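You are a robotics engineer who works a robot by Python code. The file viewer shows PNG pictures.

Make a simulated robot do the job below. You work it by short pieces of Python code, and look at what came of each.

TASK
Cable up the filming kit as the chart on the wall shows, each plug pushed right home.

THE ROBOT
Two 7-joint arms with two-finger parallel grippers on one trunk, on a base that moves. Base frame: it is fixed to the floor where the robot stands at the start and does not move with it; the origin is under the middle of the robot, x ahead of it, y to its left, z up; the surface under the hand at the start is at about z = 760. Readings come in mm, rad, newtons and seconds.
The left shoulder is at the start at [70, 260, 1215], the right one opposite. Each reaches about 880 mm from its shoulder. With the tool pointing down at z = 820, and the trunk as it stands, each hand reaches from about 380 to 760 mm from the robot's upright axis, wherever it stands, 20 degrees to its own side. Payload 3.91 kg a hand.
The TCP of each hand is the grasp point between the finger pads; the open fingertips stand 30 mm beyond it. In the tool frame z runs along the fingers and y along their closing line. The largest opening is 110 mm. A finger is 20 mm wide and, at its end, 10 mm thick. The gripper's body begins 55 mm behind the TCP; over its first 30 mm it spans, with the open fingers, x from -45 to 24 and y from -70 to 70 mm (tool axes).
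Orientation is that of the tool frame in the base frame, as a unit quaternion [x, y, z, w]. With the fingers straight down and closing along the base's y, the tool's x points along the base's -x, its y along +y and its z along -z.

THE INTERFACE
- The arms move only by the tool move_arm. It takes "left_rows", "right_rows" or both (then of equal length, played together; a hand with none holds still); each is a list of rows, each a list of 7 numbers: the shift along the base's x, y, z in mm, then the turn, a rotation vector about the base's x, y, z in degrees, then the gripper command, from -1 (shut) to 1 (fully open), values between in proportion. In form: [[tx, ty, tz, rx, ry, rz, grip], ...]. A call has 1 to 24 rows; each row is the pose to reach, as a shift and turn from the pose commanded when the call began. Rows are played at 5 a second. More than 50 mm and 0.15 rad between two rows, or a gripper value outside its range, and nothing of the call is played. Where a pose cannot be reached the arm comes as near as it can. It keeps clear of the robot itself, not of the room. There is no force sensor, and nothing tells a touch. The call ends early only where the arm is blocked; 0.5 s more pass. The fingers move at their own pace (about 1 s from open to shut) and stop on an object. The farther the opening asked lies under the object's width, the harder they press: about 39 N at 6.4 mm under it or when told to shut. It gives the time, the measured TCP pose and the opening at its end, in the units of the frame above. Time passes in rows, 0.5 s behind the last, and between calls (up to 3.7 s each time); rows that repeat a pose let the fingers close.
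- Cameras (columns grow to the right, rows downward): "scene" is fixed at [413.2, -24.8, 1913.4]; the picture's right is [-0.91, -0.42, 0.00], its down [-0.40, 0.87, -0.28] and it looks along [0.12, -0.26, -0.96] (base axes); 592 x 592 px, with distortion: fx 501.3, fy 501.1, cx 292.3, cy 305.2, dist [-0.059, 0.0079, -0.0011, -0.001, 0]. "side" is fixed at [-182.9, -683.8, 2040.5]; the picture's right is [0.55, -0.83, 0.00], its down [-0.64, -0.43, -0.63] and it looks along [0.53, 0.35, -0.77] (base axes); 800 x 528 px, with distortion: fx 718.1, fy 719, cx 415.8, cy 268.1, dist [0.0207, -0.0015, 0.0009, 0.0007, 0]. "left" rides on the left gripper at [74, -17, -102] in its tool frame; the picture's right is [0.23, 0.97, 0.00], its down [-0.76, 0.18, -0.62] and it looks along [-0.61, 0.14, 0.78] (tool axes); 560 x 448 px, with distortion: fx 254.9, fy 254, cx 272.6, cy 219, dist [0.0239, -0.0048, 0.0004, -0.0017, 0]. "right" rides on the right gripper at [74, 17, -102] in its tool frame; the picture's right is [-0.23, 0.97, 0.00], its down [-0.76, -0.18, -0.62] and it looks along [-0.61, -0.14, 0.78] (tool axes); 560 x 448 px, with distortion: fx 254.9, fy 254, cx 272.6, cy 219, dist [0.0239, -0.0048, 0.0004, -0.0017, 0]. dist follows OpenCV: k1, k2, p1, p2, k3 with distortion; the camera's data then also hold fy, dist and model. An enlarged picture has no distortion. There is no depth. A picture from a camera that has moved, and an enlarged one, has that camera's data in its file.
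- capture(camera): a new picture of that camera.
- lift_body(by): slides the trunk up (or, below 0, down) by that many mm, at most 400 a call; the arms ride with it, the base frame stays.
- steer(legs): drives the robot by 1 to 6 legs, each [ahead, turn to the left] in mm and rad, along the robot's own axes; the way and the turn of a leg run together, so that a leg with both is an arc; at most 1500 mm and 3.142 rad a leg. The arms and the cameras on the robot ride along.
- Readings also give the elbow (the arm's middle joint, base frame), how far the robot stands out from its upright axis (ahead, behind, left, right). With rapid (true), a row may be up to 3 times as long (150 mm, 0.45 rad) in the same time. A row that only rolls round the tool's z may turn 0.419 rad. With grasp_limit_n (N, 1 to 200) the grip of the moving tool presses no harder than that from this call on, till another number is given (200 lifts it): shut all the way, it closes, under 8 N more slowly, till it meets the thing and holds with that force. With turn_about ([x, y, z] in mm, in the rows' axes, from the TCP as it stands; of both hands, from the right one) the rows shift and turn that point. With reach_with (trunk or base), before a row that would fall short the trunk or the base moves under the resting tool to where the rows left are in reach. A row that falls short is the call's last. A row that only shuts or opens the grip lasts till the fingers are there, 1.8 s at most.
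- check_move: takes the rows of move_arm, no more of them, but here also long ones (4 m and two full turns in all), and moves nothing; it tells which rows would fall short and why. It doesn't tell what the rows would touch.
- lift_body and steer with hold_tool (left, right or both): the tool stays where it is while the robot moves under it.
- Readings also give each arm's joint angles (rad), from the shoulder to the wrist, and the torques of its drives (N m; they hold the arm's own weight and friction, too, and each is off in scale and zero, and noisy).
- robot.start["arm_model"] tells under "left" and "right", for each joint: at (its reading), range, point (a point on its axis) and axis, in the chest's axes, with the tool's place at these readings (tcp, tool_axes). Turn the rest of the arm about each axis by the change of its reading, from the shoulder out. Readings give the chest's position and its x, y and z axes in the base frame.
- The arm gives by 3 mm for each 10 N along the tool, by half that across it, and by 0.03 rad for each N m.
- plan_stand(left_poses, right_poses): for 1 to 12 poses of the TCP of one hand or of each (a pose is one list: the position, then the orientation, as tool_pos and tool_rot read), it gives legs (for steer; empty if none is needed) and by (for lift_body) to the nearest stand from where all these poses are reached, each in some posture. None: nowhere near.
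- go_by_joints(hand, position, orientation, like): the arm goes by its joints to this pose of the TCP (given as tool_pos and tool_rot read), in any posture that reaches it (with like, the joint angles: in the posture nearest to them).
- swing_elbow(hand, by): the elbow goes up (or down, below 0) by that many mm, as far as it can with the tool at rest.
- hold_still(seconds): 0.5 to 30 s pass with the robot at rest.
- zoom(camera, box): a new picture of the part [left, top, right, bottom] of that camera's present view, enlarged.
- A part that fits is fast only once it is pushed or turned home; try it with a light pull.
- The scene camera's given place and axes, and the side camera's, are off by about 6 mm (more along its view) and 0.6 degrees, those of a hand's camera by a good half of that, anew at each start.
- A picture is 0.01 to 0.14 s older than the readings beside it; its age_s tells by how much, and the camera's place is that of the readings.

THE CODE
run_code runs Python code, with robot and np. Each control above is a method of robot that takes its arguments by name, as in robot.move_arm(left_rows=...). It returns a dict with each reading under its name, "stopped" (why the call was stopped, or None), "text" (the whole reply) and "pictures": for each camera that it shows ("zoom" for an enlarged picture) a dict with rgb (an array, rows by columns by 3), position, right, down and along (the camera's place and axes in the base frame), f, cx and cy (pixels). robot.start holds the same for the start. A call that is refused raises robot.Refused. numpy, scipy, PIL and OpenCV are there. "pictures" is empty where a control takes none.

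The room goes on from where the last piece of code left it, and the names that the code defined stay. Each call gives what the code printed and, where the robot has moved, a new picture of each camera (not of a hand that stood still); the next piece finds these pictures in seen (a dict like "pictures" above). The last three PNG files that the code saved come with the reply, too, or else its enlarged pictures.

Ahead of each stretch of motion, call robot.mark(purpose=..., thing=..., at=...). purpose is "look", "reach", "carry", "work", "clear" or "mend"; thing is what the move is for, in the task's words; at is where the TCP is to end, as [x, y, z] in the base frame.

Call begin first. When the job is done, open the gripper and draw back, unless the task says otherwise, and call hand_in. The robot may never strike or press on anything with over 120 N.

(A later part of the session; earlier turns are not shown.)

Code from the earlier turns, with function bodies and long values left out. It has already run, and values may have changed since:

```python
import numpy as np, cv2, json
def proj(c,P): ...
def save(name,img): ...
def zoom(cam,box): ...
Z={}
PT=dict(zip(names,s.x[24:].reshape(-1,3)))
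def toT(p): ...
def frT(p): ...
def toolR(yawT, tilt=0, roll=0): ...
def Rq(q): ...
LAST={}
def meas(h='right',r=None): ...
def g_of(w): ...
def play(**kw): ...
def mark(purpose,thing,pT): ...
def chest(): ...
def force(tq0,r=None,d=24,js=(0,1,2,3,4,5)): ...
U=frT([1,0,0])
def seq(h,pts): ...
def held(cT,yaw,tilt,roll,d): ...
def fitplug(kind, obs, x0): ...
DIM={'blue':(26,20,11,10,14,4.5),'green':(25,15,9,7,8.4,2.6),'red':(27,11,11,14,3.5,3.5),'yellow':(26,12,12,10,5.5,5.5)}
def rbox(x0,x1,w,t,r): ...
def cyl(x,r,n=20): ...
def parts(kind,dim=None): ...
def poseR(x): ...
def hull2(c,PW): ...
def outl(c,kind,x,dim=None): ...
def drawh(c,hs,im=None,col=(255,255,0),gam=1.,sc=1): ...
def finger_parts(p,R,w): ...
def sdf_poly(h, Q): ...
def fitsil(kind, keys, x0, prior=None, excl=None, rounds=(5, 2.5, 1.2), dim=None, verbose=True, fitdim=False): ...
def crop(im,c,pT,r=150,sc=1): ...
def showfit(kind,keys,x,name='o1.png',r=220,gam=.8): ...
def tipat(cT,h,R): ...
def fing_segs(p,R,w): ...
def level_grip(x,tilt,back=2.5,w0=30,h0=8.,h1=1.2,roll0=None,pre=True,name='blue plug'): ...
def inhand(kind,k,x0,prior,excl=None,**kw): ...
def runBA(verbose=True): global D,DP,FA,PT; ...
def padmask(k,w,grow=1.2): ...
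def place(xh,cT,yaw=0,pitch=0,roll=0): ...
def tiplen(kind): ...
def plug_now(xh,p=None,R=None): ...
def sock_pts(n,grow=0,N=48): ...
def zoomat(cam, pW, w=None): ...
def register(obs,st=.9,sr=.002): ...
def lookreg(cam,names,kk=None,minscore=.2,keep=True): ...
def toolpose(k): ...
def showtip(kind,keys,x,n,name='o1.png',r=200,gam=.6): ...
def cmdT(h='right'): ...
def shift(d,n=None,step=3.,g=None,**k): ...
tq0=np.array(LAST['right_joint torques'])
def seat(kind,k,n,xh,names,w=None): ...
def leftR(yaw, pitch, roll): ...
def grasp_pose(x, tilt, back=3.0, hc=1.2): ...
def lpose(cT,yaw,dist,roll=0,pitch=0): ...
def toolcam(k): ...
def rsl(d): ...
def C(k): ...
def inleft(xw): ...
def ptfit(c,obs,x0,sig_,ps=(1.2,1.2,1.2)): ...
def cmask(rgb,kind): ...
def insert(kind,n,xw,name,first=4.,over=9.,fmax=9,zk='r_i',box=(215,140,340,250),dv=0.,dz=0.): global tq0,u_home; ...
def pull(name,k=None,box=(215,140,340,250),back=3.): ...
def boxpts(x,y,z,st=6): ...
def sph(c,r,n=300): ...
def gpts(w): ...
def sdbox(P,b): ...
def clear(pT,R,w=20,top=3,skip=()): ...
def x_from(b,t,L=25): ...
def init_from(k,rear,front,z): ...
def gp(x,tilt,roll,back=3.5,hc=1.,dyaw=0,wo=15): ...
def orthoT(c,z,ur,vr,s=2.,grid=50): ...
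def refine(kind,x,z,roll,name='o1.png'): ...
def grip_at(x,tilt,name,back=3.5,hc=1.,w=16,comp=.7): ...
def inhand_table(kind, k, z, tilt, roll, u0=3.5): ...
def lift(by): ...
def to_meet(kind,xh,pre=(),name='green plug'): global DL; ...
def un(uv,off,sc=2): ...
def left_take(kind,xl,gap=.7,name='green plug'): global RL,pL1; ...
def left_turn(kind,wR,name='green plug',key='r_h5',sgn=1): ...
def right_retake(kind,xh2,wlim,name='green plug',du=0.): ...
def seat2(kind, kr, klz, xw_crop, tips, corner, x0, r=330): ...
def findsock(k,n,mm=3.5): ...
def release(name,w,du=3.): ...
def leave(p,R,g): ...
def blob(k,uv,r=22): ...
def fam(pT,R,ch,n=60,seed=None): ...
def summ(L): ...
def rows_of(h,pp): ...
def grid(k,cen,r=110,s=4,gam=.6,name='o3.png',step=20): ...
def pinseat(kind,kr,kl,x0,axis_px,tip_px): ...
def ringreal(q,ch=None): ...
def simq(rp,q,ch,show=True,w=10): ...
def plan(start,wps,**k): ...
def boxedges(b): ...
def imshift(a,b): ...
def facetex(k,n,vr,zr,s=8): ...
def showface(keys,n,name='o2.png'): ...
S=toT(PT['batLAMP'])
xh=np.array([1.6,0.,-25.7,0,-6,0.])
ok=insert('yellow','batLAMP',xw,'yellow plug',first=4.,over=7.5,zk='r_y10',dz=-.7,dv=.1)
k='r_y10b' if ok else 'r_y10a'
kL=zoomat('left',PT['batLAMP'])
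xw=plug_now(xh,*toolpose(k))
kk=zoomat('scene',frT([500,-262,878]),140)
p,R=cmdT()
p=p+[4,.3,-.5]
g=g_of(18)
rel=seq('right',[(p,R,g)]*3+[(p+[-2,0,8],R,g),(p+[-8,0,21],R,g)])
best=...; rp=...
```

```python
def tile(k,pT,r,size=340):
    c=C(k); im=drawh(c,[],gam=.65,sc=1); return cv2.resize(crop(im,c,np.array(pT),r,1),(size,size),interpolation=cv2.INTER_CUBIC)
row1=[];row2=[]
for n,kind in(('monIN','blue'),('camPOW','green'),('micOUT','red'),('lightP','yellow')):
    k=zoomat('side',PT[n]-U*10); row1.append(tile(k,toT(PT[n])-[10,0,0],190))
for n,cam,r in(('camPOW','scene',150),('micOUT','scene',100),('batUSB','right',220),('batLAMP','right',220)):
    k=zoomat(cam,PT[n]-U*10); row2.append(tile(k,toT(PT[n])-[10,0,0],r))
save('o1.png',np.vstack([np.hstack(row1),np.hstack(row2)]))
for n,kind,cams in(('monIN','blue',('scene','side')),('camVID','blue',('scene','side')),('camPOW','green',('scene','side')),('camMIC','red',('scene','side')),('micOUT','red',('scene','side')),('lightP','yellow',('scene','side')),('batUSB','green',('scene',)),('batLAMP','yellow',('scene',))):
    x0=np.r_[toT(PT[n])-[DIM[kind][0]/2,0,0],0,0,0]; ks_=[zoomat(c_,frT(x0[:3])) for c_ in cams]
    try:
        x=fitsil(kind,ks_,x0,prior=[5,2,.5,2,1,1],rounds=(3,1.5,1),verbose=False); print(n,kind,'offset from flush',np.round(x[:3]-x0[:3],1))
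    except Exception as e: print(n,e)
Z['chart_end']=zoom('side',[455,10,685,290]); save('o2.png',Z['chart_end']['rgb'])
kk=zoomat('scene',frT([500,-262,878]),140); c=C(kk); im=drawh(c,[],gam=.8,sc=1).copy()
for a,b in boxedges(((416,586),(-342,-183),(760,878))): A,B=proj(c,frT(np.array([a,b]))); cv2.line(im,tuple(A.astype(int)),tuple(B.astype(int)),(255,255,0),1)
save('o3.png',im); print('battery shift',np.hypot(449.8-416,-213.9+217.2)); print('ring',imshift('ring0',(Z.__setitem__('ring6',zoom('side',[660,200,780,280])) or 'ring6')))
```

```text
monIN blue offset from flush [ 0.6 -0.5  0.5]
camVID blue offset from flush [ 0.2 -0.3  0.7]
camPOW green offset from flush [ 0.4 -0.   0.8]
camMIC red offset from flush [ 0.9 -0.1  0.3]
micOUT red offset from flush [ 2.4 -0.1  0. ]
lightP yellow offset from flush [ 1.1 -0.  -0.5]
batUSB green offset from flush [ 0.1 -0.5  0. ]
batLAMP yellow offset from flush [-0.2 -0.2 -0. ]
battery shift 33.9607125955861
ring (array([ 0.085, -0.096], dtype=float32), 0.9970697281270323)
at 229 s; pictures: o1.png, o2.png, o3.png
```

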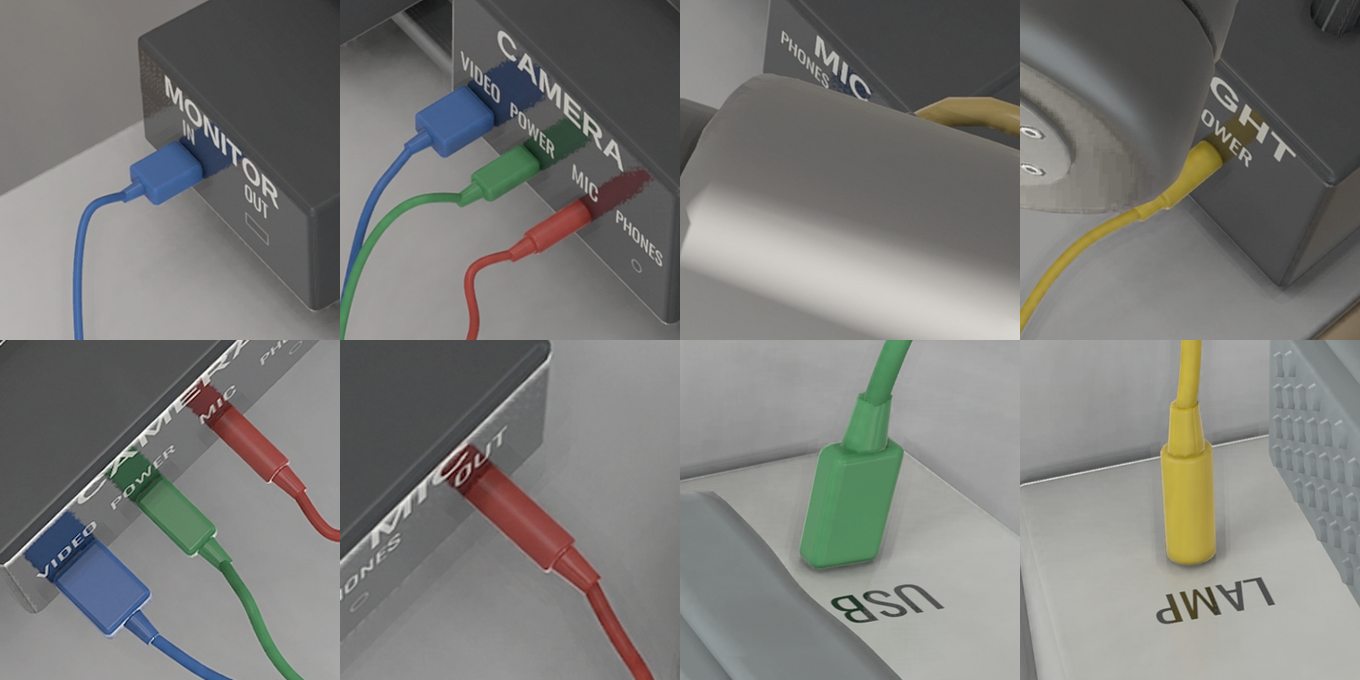

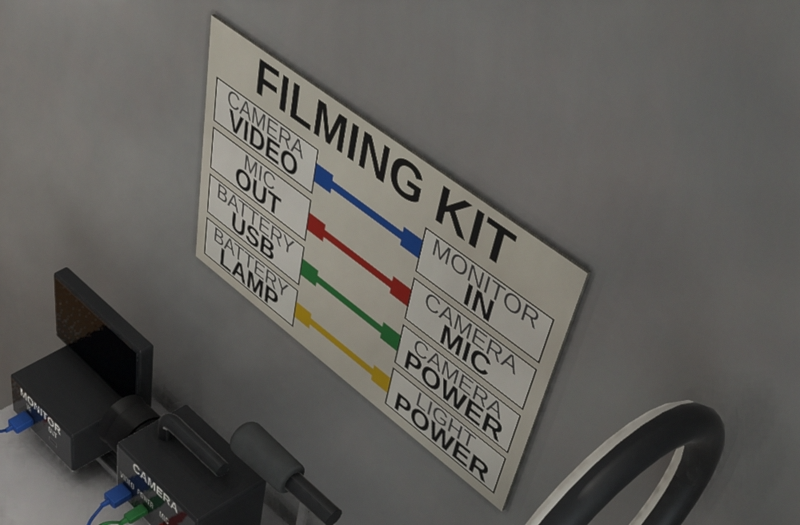

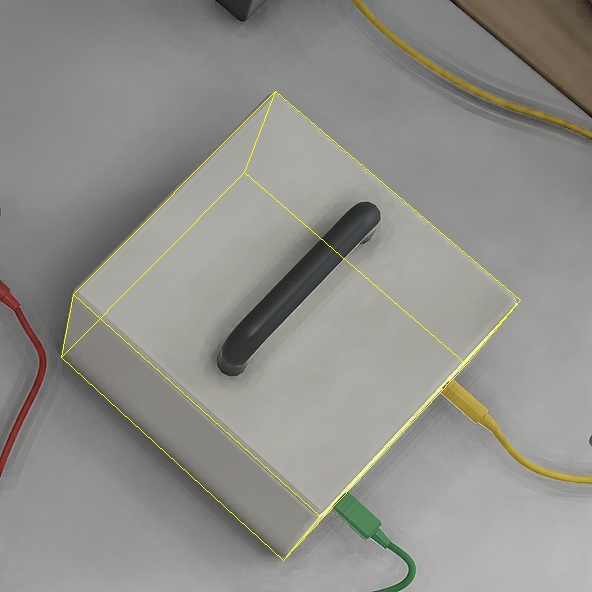

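Request:
hand_in()

```text
Handed in.
```

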